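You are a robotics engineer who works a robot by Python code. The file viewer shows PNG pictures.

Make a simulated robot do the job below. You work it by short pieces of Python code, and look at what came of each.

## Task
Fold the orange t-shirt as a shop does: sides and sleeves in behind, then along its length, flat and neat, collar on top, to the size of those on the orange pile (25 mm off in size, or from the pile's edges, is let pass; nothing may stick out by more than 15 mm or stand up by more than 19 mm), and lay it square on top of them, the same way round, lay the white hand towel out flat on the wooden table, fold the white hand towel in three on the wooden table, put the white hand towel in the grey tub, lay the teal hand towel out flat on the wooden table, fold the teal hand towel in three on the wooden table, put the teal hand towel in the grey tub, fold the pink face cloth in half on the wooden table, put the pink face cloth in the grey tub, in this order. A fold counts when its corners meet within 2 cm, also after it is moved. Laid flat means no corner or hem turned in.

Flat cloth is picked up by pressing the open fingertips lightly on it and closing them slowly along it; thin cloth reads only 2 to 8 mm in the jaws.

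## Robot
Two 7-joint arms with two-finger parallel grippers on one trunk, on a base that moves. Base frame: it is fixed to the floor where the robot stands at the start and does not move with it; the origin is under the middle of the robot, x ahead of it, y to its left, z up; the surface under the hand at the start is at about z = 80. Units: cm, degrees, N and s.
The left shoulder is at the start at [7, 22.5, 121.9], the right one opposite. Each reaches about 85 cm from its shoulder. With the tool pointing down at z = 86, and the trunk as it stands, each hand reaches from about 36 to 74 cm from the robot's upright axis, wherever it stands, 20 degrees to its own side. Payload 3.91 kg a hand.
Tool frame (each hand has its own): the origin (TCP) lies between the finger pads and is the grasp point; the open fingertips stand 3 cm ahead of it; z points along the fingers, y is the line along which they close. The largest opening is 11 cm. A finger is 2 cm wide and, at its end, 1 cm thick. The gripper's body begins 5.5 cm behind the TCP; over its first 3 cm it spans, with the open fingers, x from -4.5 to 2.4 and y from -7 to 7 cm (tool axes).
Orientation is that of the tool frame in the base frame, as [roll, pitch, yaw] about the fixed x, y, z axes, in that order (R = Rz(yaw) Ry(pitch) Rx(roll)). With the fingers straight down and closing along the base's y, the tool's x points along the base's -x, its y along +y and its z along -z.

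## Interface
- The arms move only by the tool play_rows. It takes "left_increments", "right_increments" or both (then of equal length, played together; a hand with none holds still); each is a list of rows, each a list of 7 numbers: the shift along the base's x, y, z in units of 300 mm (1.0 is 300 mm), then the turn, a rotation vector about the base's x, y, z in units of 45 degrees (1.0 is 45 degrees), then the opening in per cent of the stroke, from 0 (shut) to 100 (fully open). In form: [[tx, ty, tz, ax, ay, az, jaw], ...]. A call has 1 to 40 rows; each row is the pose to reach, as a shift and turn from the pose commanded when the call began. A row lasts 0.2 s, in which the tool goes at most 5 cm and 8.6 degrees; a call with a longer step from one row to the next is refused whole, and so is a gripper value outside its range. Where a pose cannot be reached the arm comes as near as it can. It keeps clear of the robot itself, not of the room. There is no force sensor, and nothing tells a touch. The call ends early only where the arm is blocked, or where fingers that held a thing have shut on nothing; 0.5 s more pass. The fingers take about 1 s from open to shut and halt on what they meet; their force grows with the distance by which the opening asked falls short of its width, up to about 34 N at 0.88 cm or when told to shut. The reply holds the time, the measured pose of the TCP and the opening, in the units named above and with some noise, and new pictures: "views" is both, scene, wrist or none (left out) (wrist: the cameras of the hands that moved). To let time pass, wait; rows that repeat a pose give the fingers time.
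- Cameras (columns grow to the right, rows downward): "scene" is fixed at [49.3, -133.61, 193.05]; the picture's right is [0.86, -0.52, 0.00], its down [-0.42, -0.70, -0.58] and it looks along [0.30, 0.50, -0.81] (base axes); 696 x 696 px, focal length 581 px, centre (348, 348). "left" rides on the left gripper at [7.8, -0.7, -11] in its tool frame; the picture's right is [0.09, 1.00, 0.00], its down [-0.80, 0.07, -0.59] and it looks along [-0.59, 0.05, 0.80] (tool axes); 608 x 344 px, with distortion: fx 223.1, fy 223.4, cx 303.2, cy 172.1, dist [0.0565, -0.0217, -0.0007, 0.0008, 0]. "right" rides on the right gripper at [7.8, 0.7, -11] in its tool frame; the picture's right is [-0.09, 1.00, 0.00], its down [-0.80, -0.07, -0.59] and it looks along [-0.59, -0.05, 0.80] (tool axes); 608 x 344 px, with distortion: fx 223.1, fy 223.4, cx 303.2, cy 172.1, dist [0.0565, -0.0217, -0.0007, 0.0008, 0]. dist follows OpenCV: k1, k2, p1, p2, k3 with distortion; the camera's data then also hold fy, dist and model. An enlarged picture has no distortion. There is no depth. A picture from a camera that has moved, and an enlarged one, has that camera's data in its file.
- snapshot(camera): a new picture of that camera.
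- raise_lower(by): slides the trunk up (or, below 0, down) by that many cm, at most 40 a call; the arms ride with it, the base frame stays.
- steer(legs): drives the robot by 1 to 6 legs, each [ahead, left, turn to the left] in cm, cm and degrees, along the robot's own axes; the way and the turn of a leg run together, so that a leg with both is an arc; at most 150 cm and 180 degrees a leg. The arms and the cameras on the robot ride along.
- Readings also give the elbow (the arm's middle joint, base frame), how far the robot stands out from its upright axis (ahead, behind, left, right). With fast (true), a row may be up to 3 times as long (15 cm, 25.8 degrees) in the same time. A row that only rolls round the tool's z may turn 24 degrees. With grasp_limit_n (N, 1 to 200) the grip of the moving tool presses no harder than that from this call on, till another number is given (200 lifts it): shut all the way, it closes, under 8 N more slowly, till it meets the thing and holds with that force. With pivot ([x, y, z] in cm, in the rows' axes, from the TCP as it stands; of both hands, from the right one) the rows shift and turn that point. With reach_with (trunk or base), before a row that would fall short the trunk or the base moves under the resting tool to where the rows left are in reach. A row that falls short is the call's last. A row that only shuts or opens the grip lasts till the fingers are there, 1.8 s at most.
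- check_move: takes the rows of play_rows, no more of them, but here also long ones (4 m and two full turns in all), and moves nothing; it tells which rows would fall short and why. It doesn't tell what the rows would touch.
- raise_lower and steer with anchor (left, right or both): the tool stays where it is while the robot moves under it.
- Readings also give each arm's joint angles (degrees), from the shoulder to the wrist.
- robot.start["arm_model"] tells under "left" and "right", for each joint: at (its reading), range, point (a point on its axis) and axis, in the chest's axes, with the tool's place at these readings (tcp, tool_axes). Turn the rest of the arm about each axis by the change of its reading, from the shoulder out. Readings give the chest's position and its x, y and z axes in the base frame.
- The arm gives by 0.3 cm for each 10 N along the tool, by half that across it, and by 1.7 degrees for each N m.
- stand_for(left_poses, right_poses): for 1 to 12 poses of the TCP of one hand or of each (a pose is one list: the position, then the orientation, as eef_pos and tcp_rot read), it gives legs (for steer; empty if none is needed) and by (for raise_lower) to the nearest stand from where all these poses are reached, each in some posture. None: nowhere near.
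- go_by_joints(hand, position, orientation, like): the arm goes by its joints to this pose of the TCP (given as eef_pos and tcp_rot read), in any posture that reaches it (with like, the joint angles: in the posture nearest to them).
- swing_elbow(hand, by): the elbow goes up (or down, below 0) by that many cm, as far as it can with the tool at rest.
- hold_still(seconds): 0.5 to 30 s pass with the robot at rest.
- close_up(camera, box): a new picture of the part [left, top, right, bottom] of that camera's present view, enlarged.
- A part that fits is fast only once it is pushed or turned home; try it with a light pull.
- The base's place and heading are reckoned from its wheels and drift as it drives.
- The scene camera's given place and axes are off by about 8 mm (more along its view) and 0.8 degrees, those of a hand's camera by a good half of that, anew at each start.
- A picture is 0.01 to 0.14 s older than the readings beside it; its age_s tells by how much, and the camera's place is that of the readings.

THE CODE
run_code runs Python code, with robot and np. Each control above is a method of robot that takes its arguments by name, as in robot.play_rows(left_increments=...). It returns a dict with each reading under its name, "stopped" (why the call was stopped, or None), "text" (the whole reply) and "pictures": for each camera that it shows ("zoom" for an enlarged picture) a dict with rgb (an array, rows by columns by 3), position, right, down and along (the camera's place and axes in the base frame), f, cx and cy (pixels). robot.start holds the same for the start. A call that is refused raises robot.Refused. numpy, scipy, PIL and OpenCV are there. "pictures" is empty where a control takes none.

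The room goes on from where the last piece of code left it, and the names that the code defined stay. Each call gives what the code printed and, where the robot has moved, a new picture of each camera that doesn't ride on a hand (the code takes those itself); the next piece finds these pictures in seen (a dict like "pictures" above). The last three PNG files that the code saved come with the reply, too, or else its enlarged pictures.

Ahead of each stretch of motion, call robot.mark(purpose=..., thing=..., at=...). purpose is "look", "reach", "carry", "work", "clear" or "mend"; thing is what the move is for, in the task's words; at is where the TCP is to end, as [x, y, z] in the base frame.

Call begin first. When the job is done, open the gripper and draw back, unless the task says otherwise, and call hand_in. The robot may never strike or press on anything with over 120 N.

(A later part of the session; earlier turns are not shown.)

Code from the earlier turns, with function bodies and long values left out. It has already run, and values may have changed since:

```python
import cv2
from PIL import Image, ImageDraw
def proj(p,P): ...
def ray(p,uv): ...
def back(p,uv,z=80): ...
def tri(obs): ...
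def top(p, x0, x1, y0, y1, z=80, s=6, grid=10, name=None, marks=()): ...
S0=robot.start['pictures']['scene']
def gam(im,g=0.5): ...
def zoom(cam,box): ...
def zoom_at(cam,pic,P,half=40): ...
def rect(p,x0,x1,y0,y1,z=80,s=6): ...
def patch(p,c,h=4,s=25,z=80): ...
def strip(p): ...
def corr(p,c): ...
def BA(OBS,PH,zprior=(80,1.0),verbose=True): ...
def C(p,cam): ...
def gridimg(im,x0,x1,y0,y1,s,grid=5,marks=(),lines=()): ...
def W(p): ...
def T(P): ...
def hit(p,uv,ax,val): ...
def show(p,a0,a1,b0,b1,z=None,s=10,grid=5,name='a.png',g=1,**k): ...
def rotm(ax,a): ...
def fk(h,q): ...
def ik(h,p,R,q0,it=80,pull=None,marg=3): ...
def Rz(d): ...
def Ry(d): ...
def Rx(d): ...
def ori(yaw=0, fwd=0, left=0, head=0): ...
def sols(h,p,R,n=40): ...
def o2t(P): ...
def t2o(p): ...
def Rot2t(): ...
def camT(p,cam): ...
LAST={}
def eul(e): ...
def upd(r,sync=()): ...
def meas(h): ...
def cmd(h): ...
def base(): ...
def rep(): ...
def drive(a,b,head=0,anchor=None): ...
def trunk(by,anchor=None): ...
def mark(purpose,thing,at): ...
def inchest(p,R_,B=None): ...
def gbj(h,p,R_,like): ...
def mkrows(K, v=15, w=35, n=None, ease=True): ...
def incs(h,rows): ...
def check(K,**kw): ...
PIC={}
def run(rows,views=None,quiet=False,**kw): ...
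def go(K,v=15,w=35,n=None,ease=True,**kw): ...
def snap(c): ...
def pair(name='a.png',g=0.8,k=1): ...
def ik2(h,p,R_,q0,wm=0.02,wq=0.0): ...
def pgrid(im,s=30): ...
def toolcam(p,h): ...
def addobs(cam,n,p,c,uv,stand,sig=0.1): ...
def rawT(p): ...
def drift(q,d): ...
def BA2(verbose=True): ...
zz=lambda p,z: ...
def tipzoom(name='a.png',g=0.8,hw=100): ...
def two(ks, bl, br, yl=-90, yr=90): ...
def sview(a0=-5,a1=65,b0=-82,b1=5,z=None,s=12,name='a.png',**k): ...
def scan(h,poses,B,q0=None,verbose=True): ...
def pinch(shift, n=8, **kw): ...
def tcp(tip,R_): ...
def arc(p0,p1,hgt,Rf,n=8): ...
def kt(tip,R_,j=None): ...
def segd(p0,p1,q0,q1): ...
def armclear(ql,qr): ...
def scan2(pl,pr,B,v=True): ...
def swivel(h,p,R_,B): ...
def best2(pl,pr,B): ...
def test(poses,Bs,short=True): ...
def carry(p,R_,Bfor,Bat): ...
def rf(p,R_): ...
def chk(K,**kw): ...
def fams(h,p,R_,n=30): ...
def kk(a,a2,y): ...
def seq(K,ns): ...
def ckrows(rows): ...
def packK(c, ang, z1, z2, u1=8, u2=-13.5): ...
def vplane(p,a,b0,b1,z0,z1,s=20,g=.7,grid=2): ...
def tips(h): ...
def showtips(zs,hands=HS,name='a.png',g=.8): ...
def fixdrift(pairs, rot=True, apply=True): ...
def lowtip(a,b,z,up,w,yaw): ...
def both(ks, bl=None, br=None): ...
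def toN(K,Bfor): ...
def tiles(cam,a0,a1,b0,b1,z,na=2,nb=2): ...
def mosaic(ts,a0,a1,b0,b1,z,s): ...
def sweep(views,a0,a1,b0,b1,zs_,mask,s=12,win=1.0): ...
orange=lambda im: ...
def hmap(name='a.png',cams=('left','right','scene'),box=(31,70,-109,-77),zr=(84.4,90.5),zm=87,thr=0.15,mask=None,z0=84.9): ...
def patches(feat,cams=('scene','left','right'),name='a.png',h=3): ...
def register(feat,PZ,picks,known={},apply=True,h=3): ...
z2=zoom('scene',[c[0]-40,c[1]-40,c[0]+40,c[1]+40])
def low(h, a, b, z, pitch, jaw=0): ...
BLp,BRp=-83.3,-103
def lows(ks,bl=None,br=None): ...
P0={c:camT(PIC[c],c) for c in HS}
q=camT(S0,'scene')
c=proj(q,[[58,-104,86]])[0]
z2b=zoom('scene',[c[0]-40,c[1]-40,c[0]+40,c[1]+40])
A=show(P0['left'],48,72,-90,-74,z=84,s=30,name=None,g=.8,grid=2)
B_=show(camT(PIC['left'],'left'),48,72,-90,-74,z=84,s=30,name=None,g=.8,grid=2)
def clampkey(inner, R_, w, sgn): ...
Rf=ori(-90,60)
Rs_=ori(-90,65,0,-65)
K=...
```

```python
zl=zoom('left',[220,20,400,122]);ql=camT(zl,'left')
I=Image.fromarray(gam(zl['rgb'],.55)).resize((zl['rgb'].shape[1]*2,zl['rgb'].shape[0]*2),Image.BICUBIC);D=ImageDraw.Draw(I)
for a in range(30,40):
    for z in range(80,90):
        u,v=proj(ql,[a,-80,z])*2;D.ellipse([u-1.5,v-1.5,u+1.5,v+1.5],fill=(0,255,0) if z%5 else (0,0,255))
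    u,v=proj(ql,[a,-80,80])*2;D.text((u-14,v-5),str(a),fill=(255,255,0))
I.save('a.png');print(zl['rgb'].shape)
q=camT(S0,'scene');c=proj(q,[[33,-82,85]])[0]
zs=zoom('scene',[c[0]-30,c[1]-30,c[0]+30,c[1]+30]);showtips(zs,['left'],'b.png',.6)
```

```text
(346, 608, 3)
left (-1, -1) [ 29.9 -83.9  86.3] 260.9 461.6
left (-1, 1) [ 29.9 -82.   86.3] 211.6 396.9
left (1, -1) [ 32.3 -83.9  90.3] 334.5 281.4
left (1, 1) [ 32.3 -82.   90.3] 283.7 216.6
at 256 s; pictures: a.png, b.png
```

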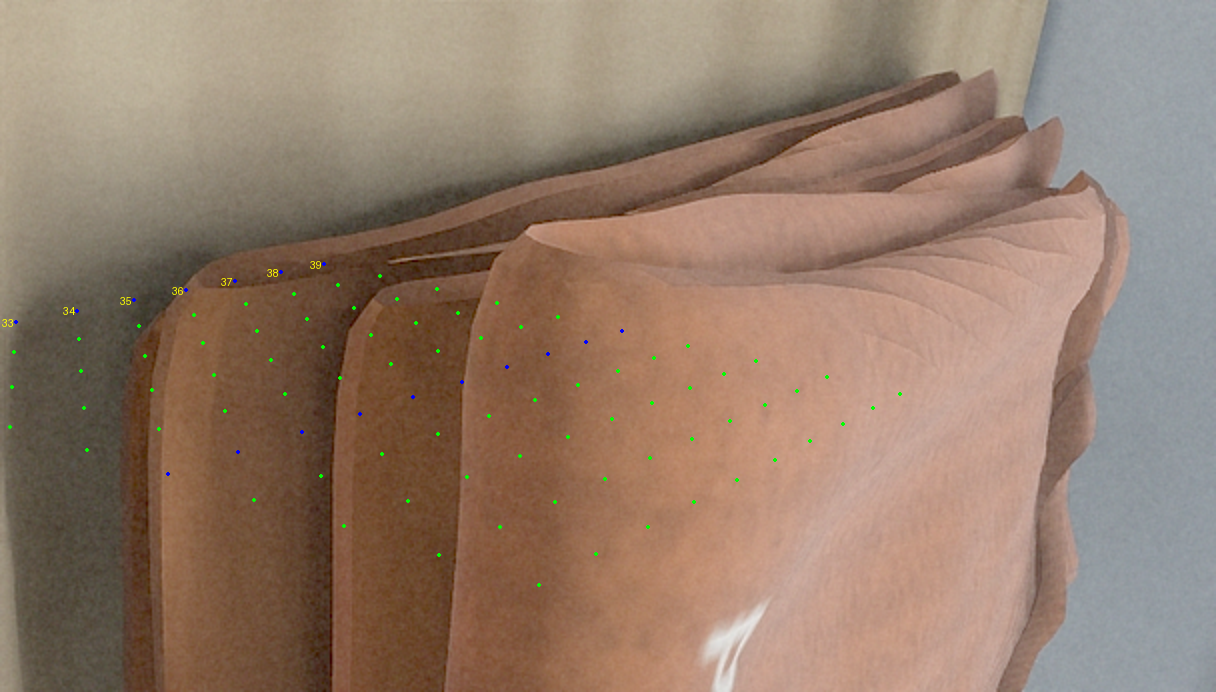

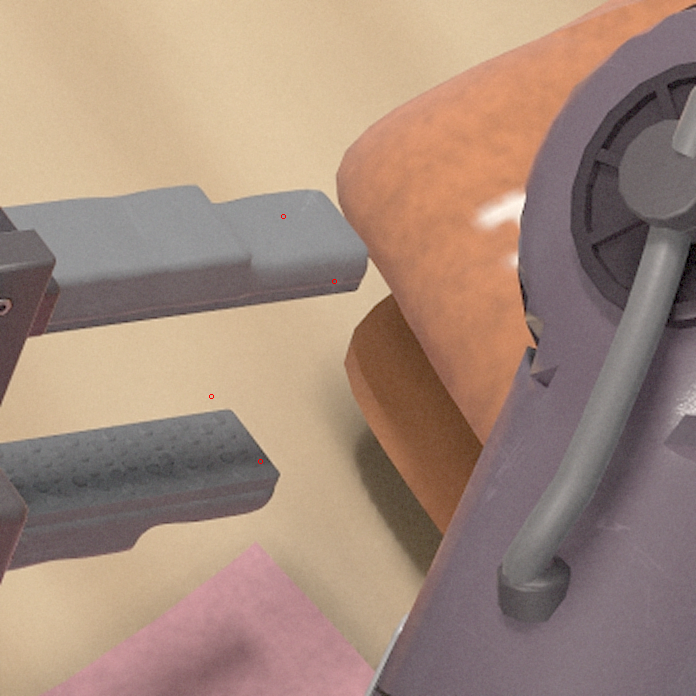

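```python
qs=camT(zs,'scene');tp=tips('left')
fixdrift([(tp[-1,1],back(qs,(232,410),86.3)),(tp[-1,-1],back(qs,(279,474),86.3))],rot=False)
p,R_=cmd('left');inner=p+3*R_[:,2]-R_[:,1]*2.3;print(inner)
da=inner[0]-30;bL=inner[1]
mark('mend','orange t-shirt',(34,bL,88))
K={'left':[clampkey((32.6+da,bL,86.05),ori(-90,63),4.6,1),clampkey((34.6+da,bL,85.05),ori(-90,67),4.6,1),clampkey((36.2+da,bL,84.85),ori(-90,70),4.6,1)]}
print(chk(K));go(K,v=6)
def lz(box=(220,20,400,170),name='a.png',h='left',g=.6,k=2):
    z=zoom(h,box);Image.fromarray(gam(z['rgb'],g)).resize((int(z['rgb'].shape[1]*k),int(z['rgb'].shape[0]*k)),Image.BICUBIC).save(name);return camT(z,h)
ql=lz((170,40,440,192))
zs=zoom('scene',[c[0]-30,c[1]-30,c[0]+30,c[1]+30]);showtips(zs,['left'],'b.png',.6)
```

```text
[[0.16, -0.53], [0.13, -0.49]]
drift step [ 0.15 -0.51 -0.  ]
DR [-0.34 -2.9  -0.95]
[ 30.14732385 -83.51025811  86.3       ]
(4, 'every row is in reach')
t 258.0 stopped None base [-11.7 -94.2  -0.2 131.4]
  left [ 34.28 -83.53  88.06] err [-0.04 -0.02  0.02] 0.2 z [ 0.94 -0.   -0.34] x [ 0.  1. -0.] w 4.59 q [-12  21 -47 102  46 -16 -77] el [ -9. -62. 103.]
  right [  45.88 -105.01   99.31] err [-0.03  0.   -0.04] 0.2 z [ 0.38 -0.   -0.93] x [-0. -1.  0.] w 6.46 q [ 21   3 -25  96  24 -94 -89] el [   8. -117.  104.]
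left (-1, -1) [ 36.3 -84.5  84.9] 567.1 362.8
left (-1, 1) [ 36.3 -82.6  84.9] 516.7 300.4
left (1, -1) [ 37.9 -84.5  89.2] 609.7 192.8
left (1, 1) [ 37.9 -82.6  89.2] 557.8 130.2
at 258 s; pictures: scene, a.png, b.png
```

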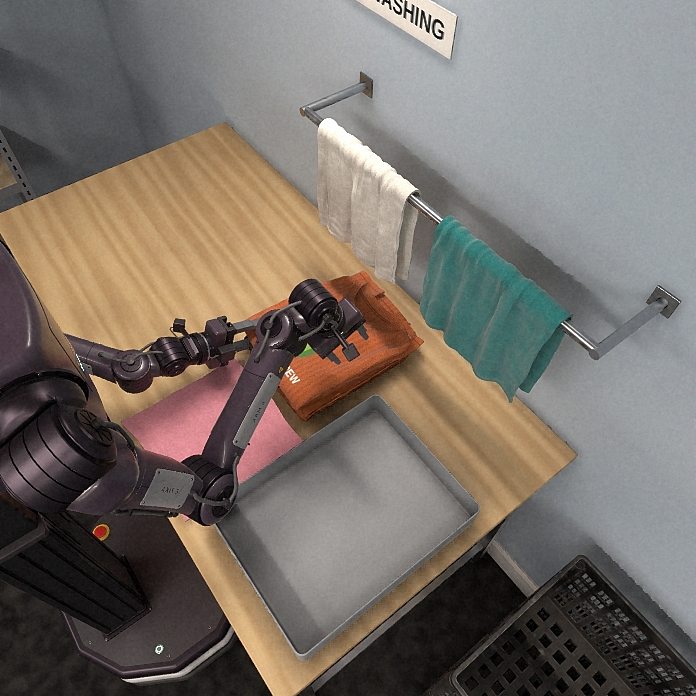

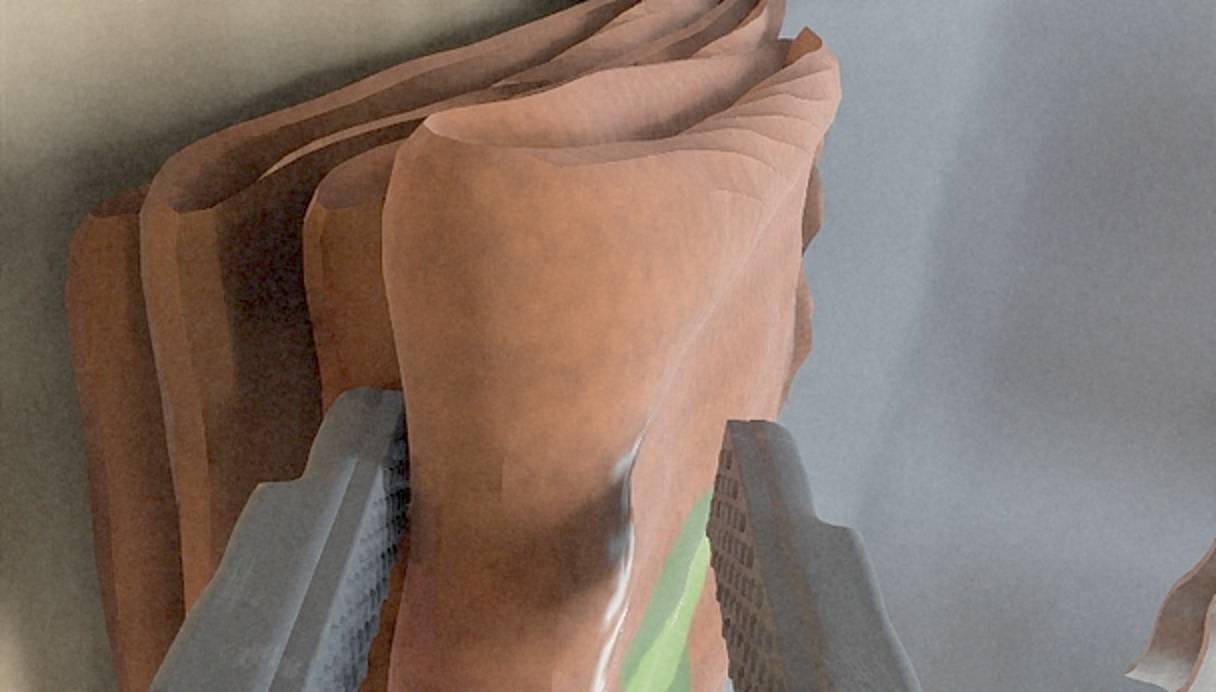

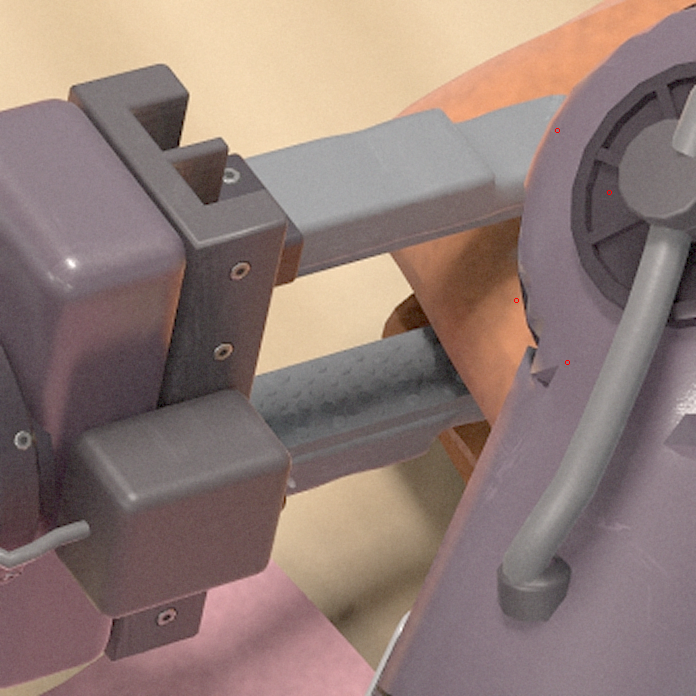

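```python
prev=camT(PIC['zs'],'scene')
A=show(prev,26,72,-112,-74,z=84,s=18,name=None,g=.7)
B_=sview(26,72,-112,-74,z=84,s=18,name=None,g=.7)
Image.fromarray(np.hstack([np.array(A),np.array(B_)])).save('a.png')
pair('b.png',k=1.5)
```

```text
at 258 s; pictures: a.png, b.png
```

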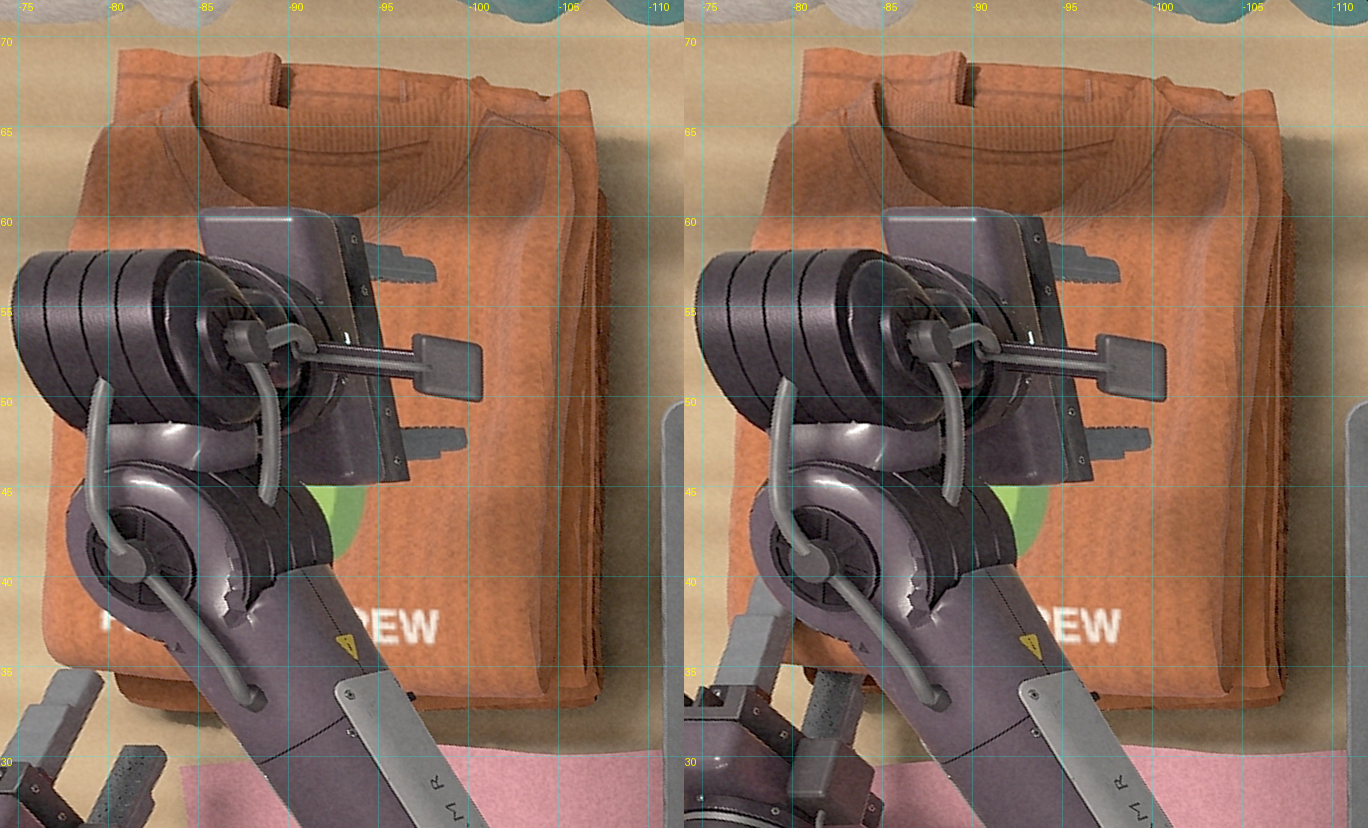

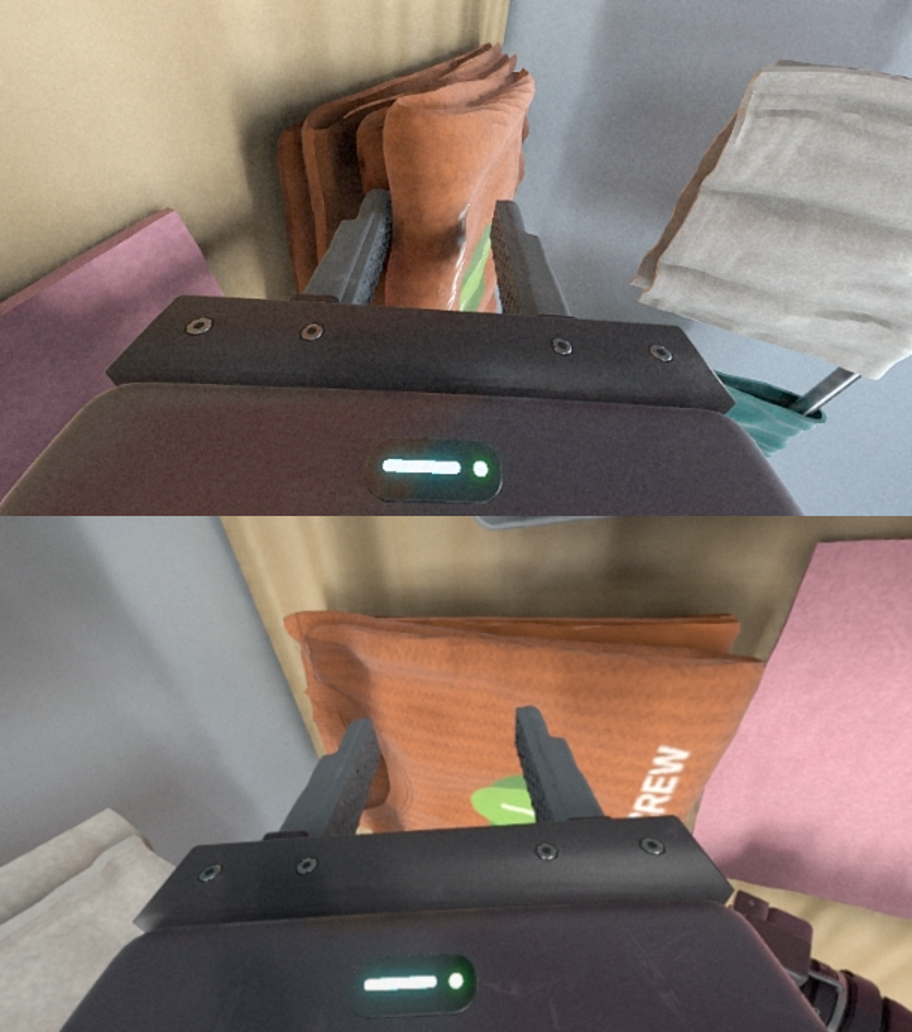

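```python
pinch({'left':(-0.1,0,-0.5)},n=5)
ql=lz((170,40,440,192))
```

```text
t 259.9 stopped None base [-11.7 -94.2  -0.2 131.4]
  left [ 34.2  -83.55  87.58] err [-0.01 -0.04  0.04] 0.3 z [ 0.94 -0.   -0.35] x [0. 1. 0.] w 0.78 q [-12  20 -47 101  46 -15 -77] el [ -9. -62. 103.]
  right [  45.9  -105.01   99.3 ] err [-0.01  0.   -0.05] 0.2 z [ 0.38 -0.   -0.93] x [-0. -1.  0.] w 6.46 q [ 21   3 -25  96  24 -94 -89] el [   8. -117.  104.]
at 260 s; pictures: scene, a.png
```

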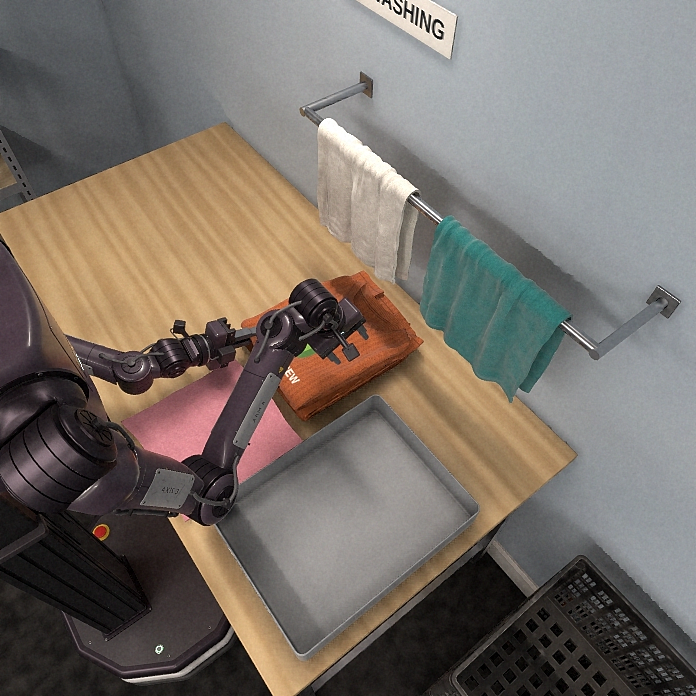

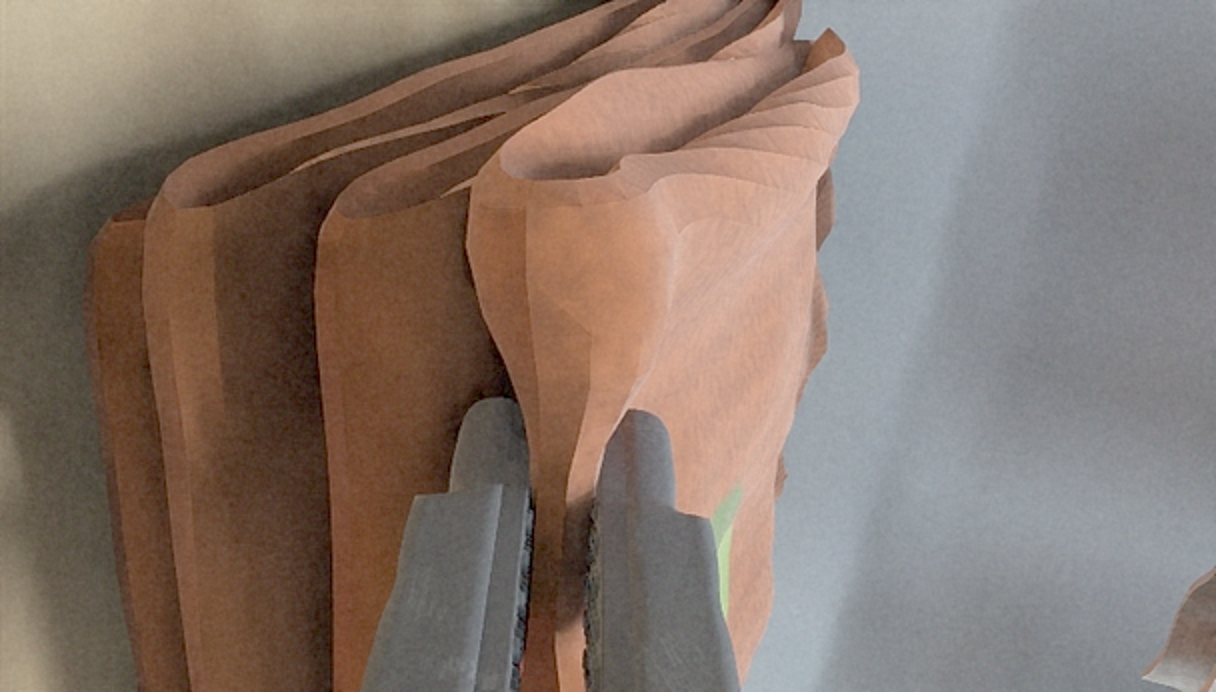

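```python
p,R_=cmd('left')
tip0=p+3*R_[:,2];R1=Rz(3.8)@R_
mark('mend','orange t-shirt',tcp(tip0+[-2.3,-0.7,0.5],R1))
go({'left':[kt(tip0+[-0.6,-0.15,0.5],Rz(1)@R_),kt(tip0+[-2.3,-0.7,0.5],R1)]},n=5)
B_=sview(26,72,-112,-74,z=84,s=18,name=None,g=.7)
Image.fromarray(np.hstack([np.array(A),np.array(B_)])).save('a.png')
pair('b.png',k=1.5)
```

```text
t 261.3 stopped None base [-11.7 -94.2  -0.2 131.4]
  left [ 31.96 -84.43  88.04] err [ 0.03 -0.03  0.  ] 0.3 z [ 0.94  0.06 -0.35] x [-0.06  1.    0.  ] w 0.78 q [-15  17 -49 102  52 -13 -81] el [-11. -64. 103.]
  right [  45.91 -105.02   99.3 ] err [ 0.   -0.01 -0.05] 0.3 z [ 0.38 -0.   -0.93] x [-0. -1.  0.] w 6.46 q [ 21   3 -25  96  24 -94 -89] el [   8. -117.  104.]
at 262 s; pictures: scene, a.png, b.png
```

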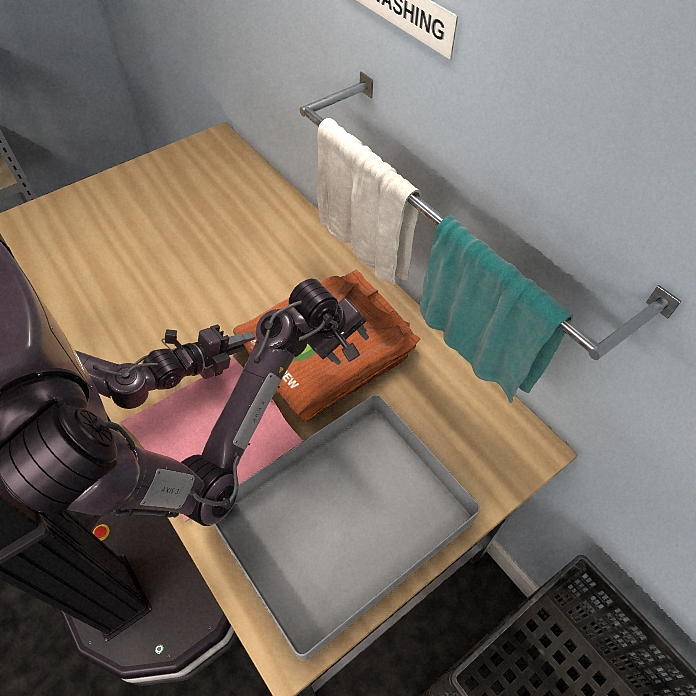

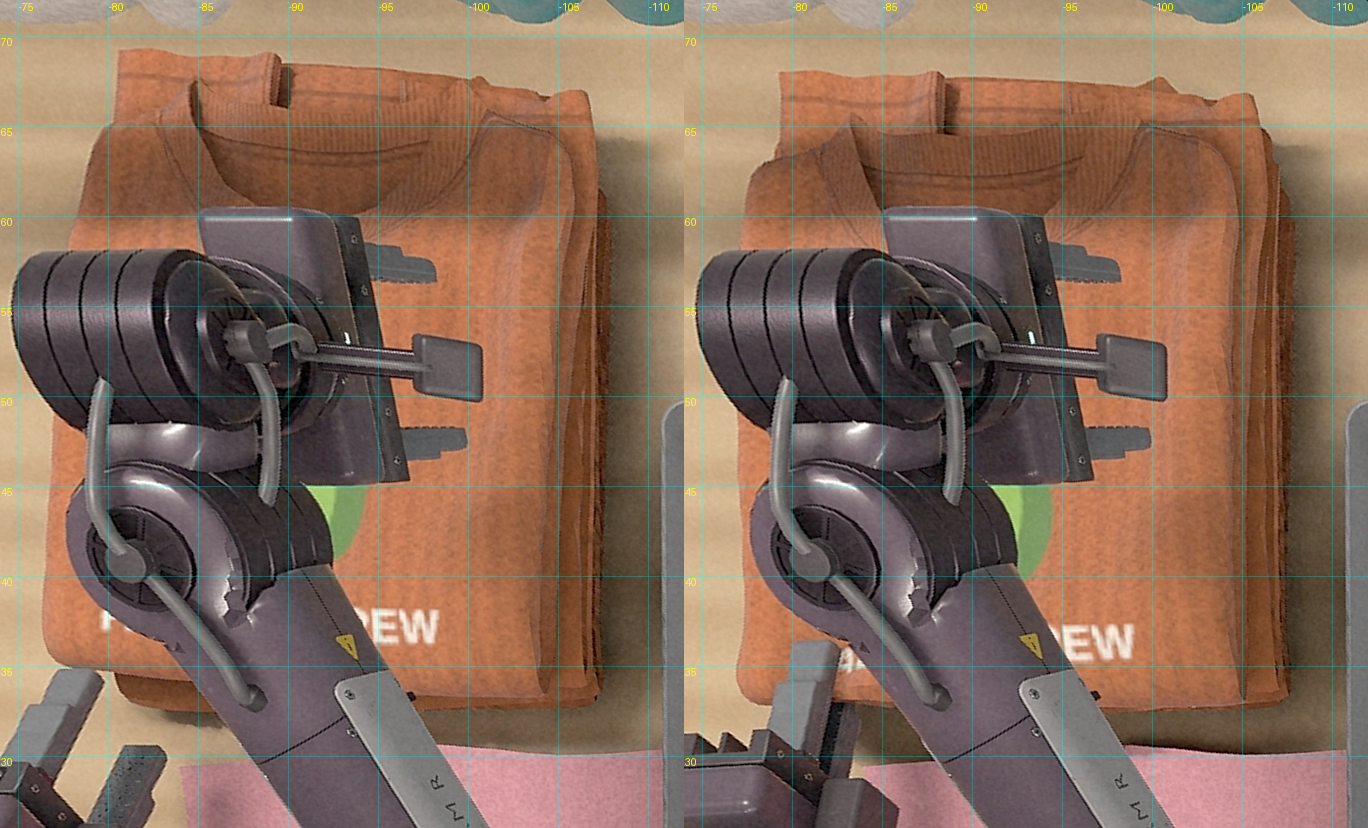

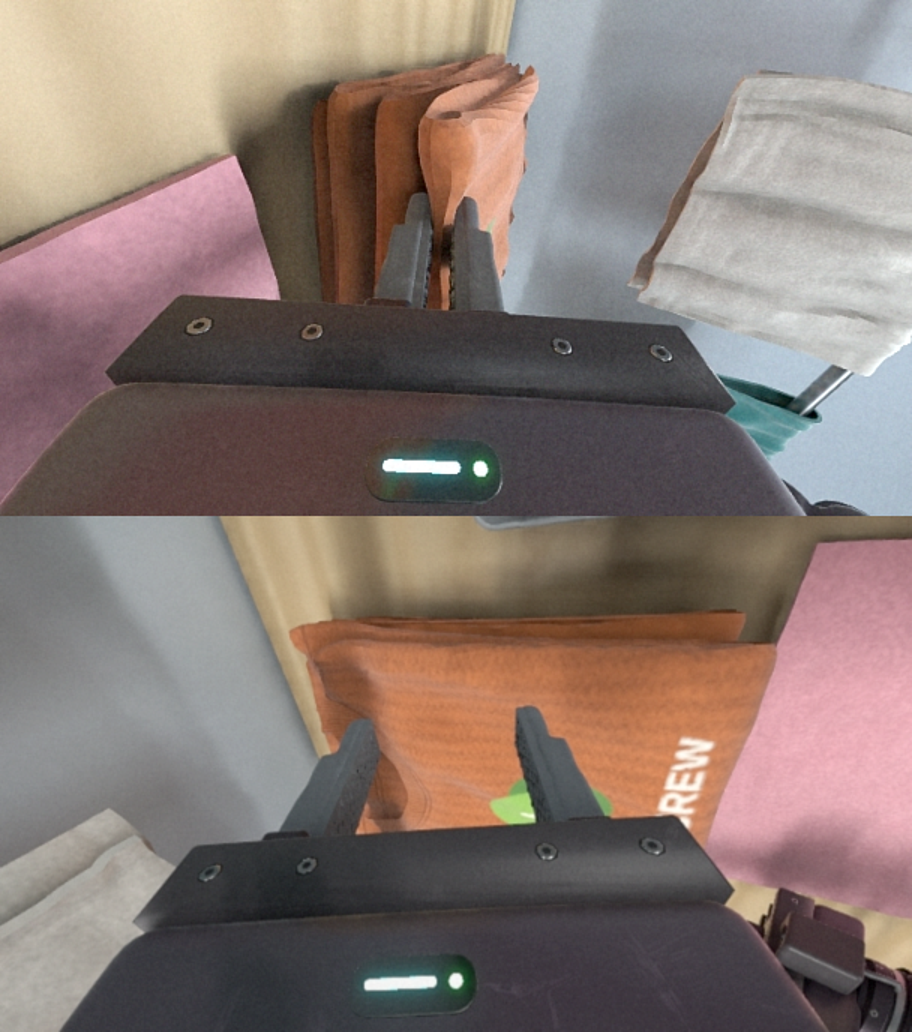

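```python
for az in(-50,-60):
  for B in ([-11.7,-94.2,0,131.4],[-11.7,-94.2,0,126]):
    Rs_=ori(-90,70,0,az);print(az,B)
    scan('left',[clampkey((54,-77,86.3),Rs_,4,1)[:2],clampkey((58,-83,86.3),Rs_,4,1)[:2],clampkey((62,-84.5,88),Rs_,1,1)[:2]],B)
```

```text
-50 [-11.7, -94.2, 0, 131.4]
   left [ 52.6 -75.4  89.2] [ 38  40 -60  59 -17  27 -48] err 0.0 marg 57 el [ 11. -54. 113.]
   left [ 56.6 -81.4  89.2] [ 45  29 -65  48 -16  26 -47] err 0.0 marg 46 el [ 15. -59. 113.]
   left [ 60.3 -82.5  89.5] [ 53  19 -71  31 -15  33 -44] err 0.0 marg 29 el [ 18. -64. 114.]
-50 [-11.7, -94.2, 0, 126]
   left [ 52.6 -75.4  89.2] [ 35  43 -49  70 -26  21 -49] err 0.0 marg 58 el [  9. -52. 108.]
   left [ 56.6 -81.4  89.2] [ 43  33 -56  60 -24  18 -48] err 0.0 marg 56 el [ 14. -56. 108.]
   left [ 60.3 -82.5  89.5] [ 51  27 -62  47 -23  23 -47] err 0.0 marg 45 el [ 17. -60. 110.]
-60 [-11.7, -94.2, 0, 131.4]
   left [ 52.9 -75.2  89.2] [ 50  37 -76  48 -15  43 -44] err 0.0 marg 46 el [ 14. -55. 115.]
   left [ 56.9 -81.2  89.2] [ 55  24 -81  34 -13  43 -41] err 0.0 marg 32 el [ 18. -61. 115.]
   left [ 60.7 -82.2  89.5] [ 58   8 -93   7   0  54 -26] err 0.7 marg 5 el [ 20. -69. 116.]
-60 [-11.7, -94.2, 0, 126]
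   left [ 52.9 -75.2  89.2] [ 48  43 -65  59 -27  35 -49] err 0.0 marg 57 el [ 13. -53. 111.]
   left [ 56.9 -81.2  89.2] [ 55  32 -71  49 -24  35 -45] err 0.0 marg 47 el [ 17. -57. 111.]
   left [ 60.7 -82.2  89.5] [ 61  21 -80  30 -20  43 -41] err 0.0 marg 28 el [ 20. -63. 113.]
at 262 s; pictures: none, as the robot has not moved
```

```python
p,R_=cmd('left');t0=p+3*R_[:,2];zz=R_[:,2];yy=R_[:,1]
t1=t0+[-0.6,-0.1,-0.5]
K={'left':[kt(t1,R_,0),kt(t1+yy*0.4,R_,30),kt(t1+yy*0.6,R_,36)]}
run(seq(K,[2,2,2]),quiet=True)
Rs_=ori(-90,72,0,-55)
K={'left':[kt(t1+yy*0.6+[-3.6,0,0.5],R_,36),kt((30.5,-79,89.5),ori(-90,70,0,-8),36),kt((39,-73.5,90),ori(-90,70,0,-28),36),kt((49,-73.5,89),ori(-90,72,0,-48),36),clampkey((53.5,-76,86.3),Rs_,4,1)]}
print(chk(K));go(K,v=15,w=36)
sview(26,72,-112,-70,z=86.5,s=18,name='b.png',g=.7)
ql=lz((150,30,460,205),k=2)
```

```text
(12, 'every row is in reach')
t 269.4 stopped None base [-11.7 -94.2  -0.2 131.4]
  left [ 52.31 -74.17  89.05] err [ 0.1   0.   -0.08] 0.2 z [ 0.54 -0.78 -0.31] x [ 0.82  0.57 -0.  ] w 3.98 q [ 38  39 -55  55 -26  35 -56] el [ 11. -54. 113.]
  right [  45.89 -104.92   99.3 ] err [-0.02  0.09 -0.05] 0.3 z [ 0.38 -0.   -0.93] x [-0. -1.  0.] w 6.46 q [ 21   3 -25  97  24 -94 -88] el [   8. -117.  104.]
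at 269 s; pictures: scene, b.png, a.png
```

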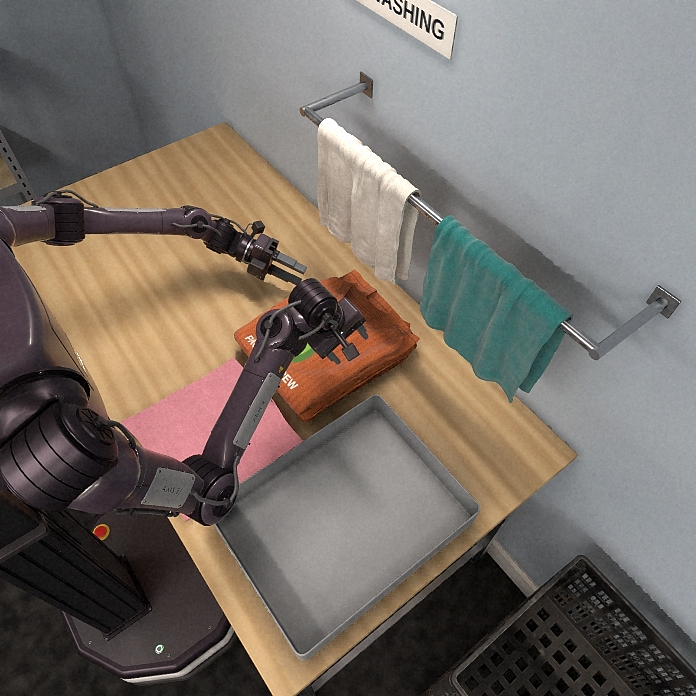

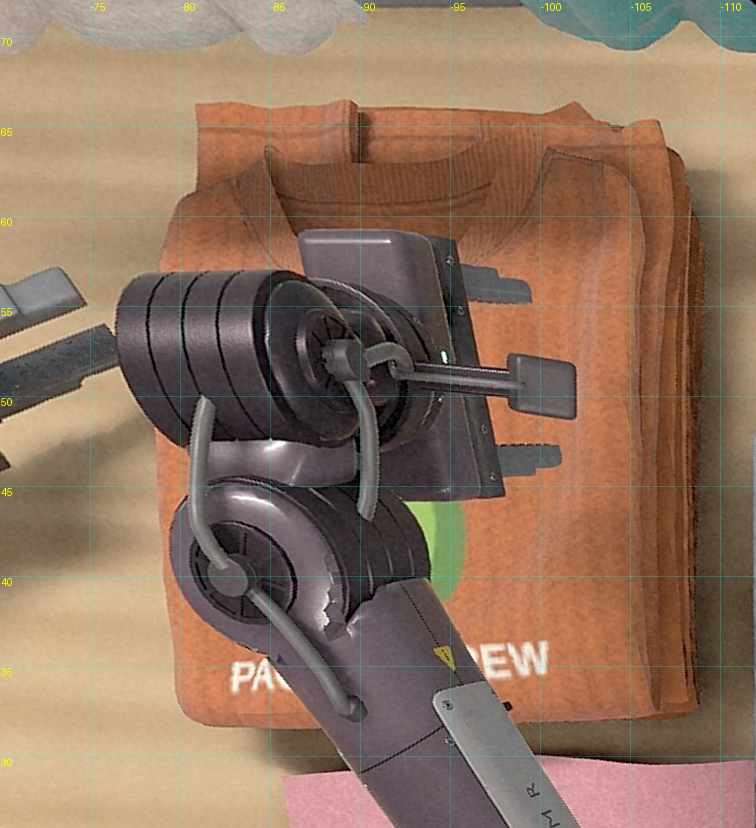

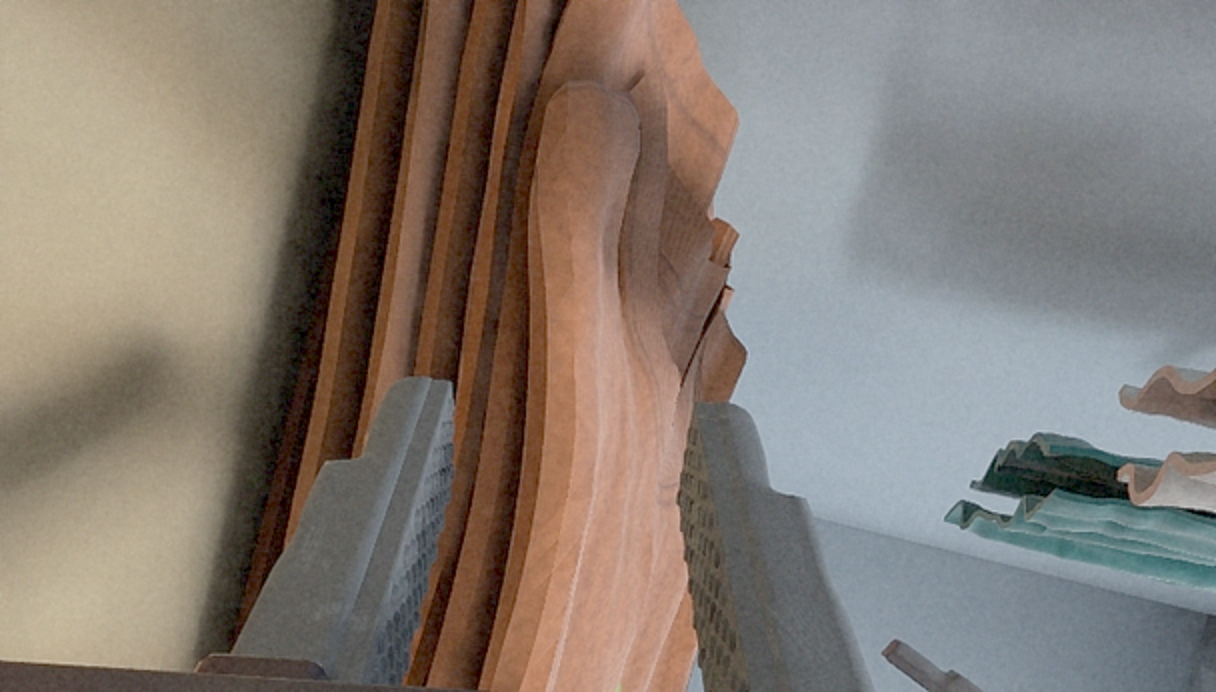

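```python
def bplane(p,b,a0,a1,z0,z1,s=30,g=.6,grid=2):
    As=a1-(np.arange(int(round((a1-a0)*s)))+.5)/s; zs_=z1-(np.arange(int(round((z1-z0)*s)))+.5)/s
    Zz,Aa=np.meshgrid(zs_,As,indexing='ij')
    uv=proj(p,np.stack([Aa,np.full_like(Zz,b),Zz],-1)).astype(np.float32)
    return np.array(gridimg(gam(cv2.remap(p['rgb'],uv[...,0]-.5,uv[...,1]-.5,cv2.INTER_CUBIC),g),z0,z1,a0,a1,s,grid))
zz_=zoom('left',[130,0,490,204]);qz=camT(zz_,'left');print(qz['position'])
Image.fromarray(bplane(qz,-79.8,44,70,79,91,s=50)).save('a.png')
ql=lz((240,0,380,80),name='b.png',k=2)
```

```text
[ 52.55625088 -61.40949624  92.11232414]
at 269 s; pictures: a.png, b.png
```

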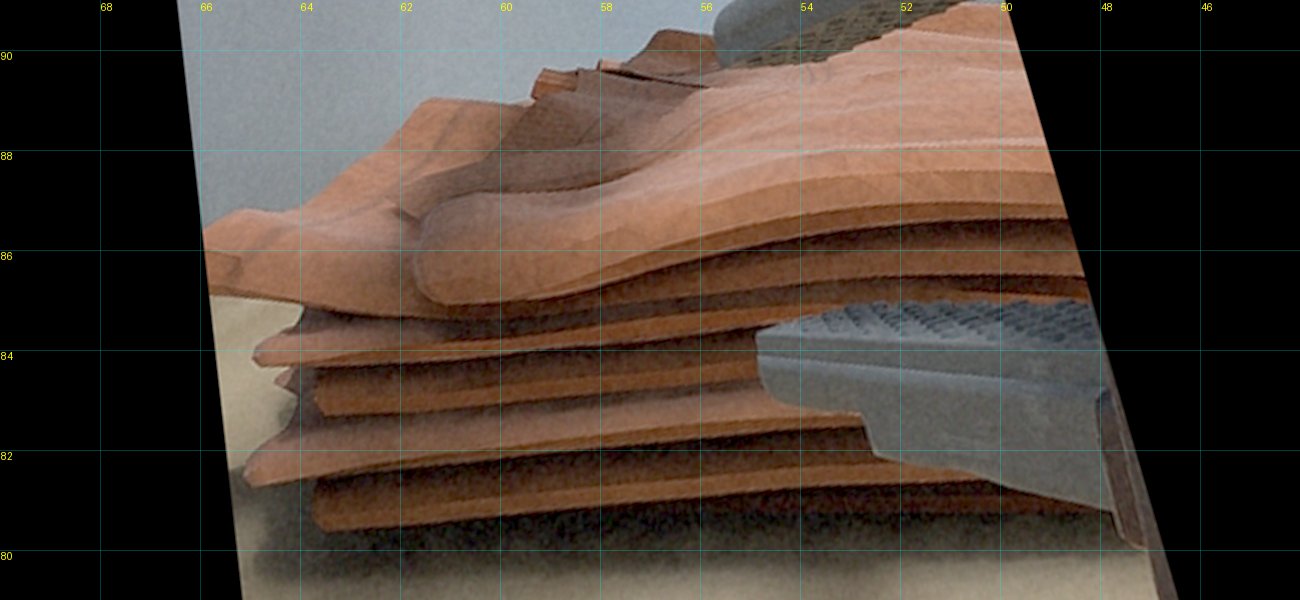

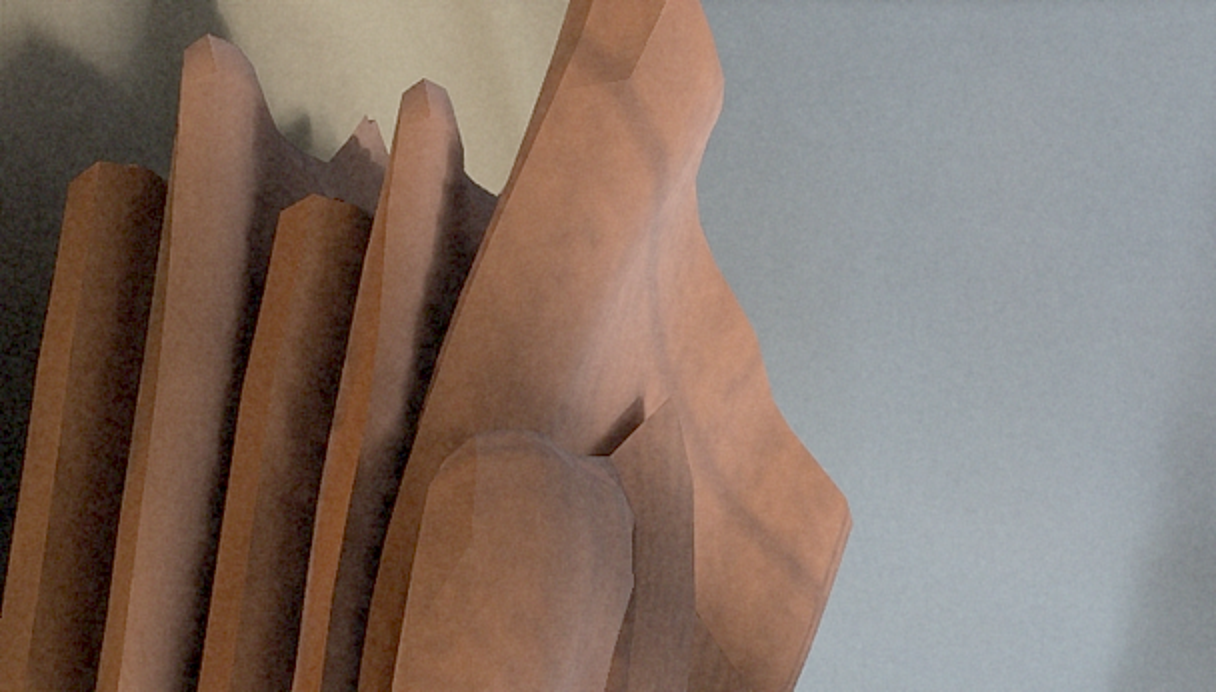

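```python
Rs_=ori(-90,75,0,-55)
mark('mend','orange t-shirt',(53,-81,89.5))
K={'left':[clampkey((53.3,-79.2,86.5),Rs_,4,1),clampkey((53.5,-80.8,86.6),Rs_,4,1),clampkey((54.2,-83.2,86.9),Rs_,4,1)]}
print(chk(K));go(K,v=5)
ql=lz((150,10,460,185),k=2)
sview(26,72,-112,-70,z=86.5,s=18,name='b.png',g=.7)
```

```text
(4, 'every row is in reach')
t 271.9 stopped None base [-11.7 -94.2  -0.2 131.4]
  left [ 52.88 -81.17  89.53] err [ 0.05  0.08 -0.08] 0.2 z [ 0.55 -0.79 -0.26] x [0.82 0.57 0.  ] w 3.98 q [ 36  33 -54  57 -22  29 -56] el [ 12. -57. 111.]
  right [  45.9  -104.94   99.31] err [-0.01  0.07 -0.04] 0.2 z [ 0.38 -0.   -0.93] x [-0. -1.  0.] w 6.46 q [ 21   3 -25  97  24 -94 -88] el [   8. -117.  104.]
at 272 s; pictures: scene, a.png, b.png
```

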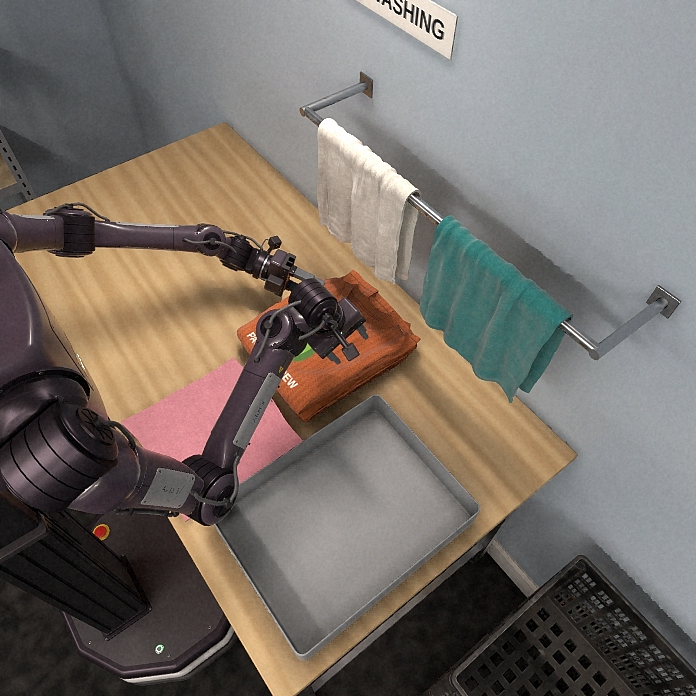

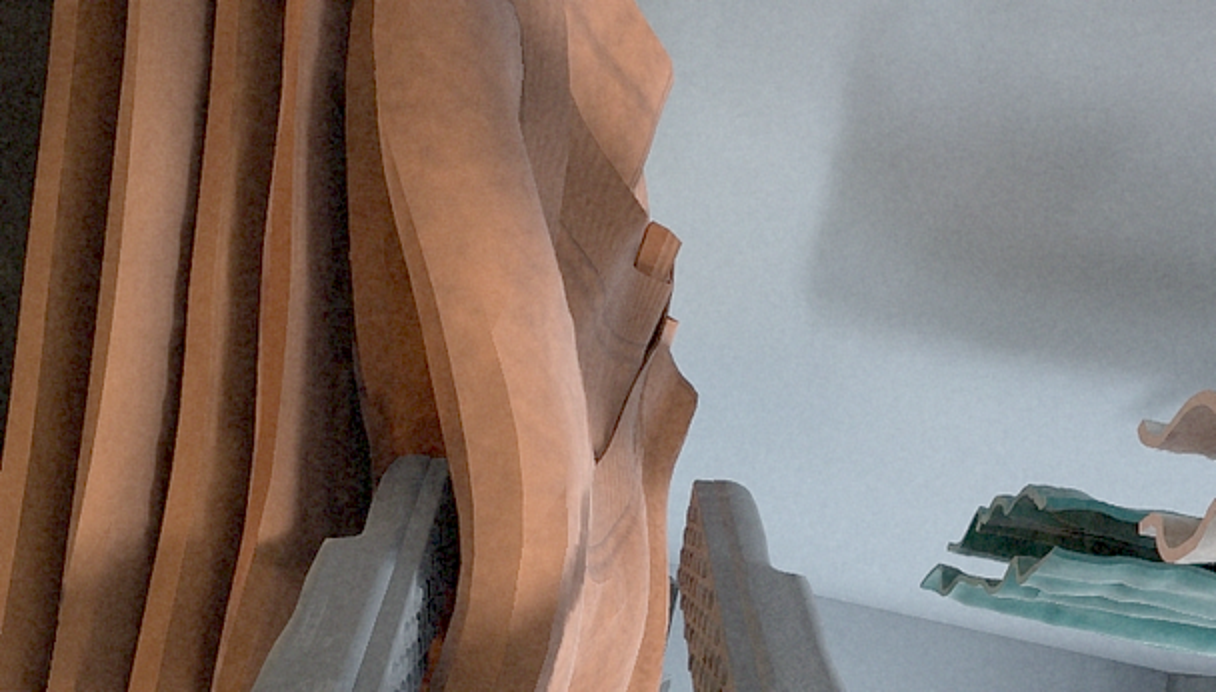

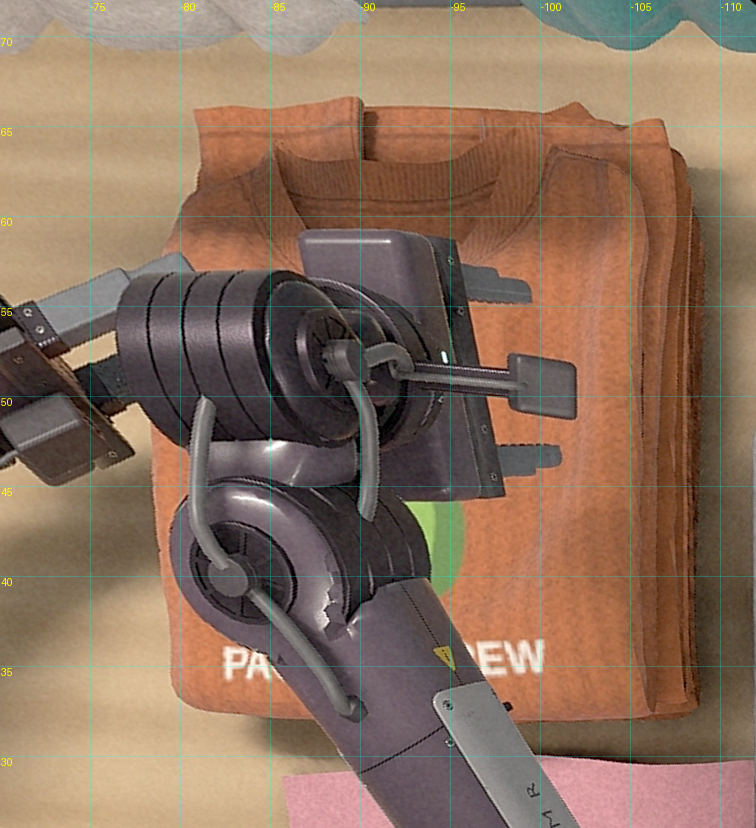

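```python
pinch({'left':(-0.1,0.1,0.6)},n=5)
ql=lz((150,10,460,185),k=2)
sview(26,72,-112,-70,z=86.5,s=18,name='b.png',g=.7)
```

```text
t 273.6 stopped None base [-11.7 -94.2  -0.2 131.4]
  left [ 52.81 -81.06  90.14] err [ 0.07  0.09 -0.07] 0.4 z [ 0.55 -0.79 -0.26] x [ 0.82  0.57 -0.01] w 0.48 q [ 36  34 -53  58 -22  29 -55] el [ 12. -56. 111.]
  right [  45.91 -104.94   99.31] err [ 0.    0.07 -0.04] 0.2 z [ 0.38 -0.   -0.93] x [-0. -1.  0.] w 6.46 q [ 21   3 -25  97  24 -94 -88] el [   8. -117.  104.]
at 274 s; pictures: scene, a.png, b.png
```

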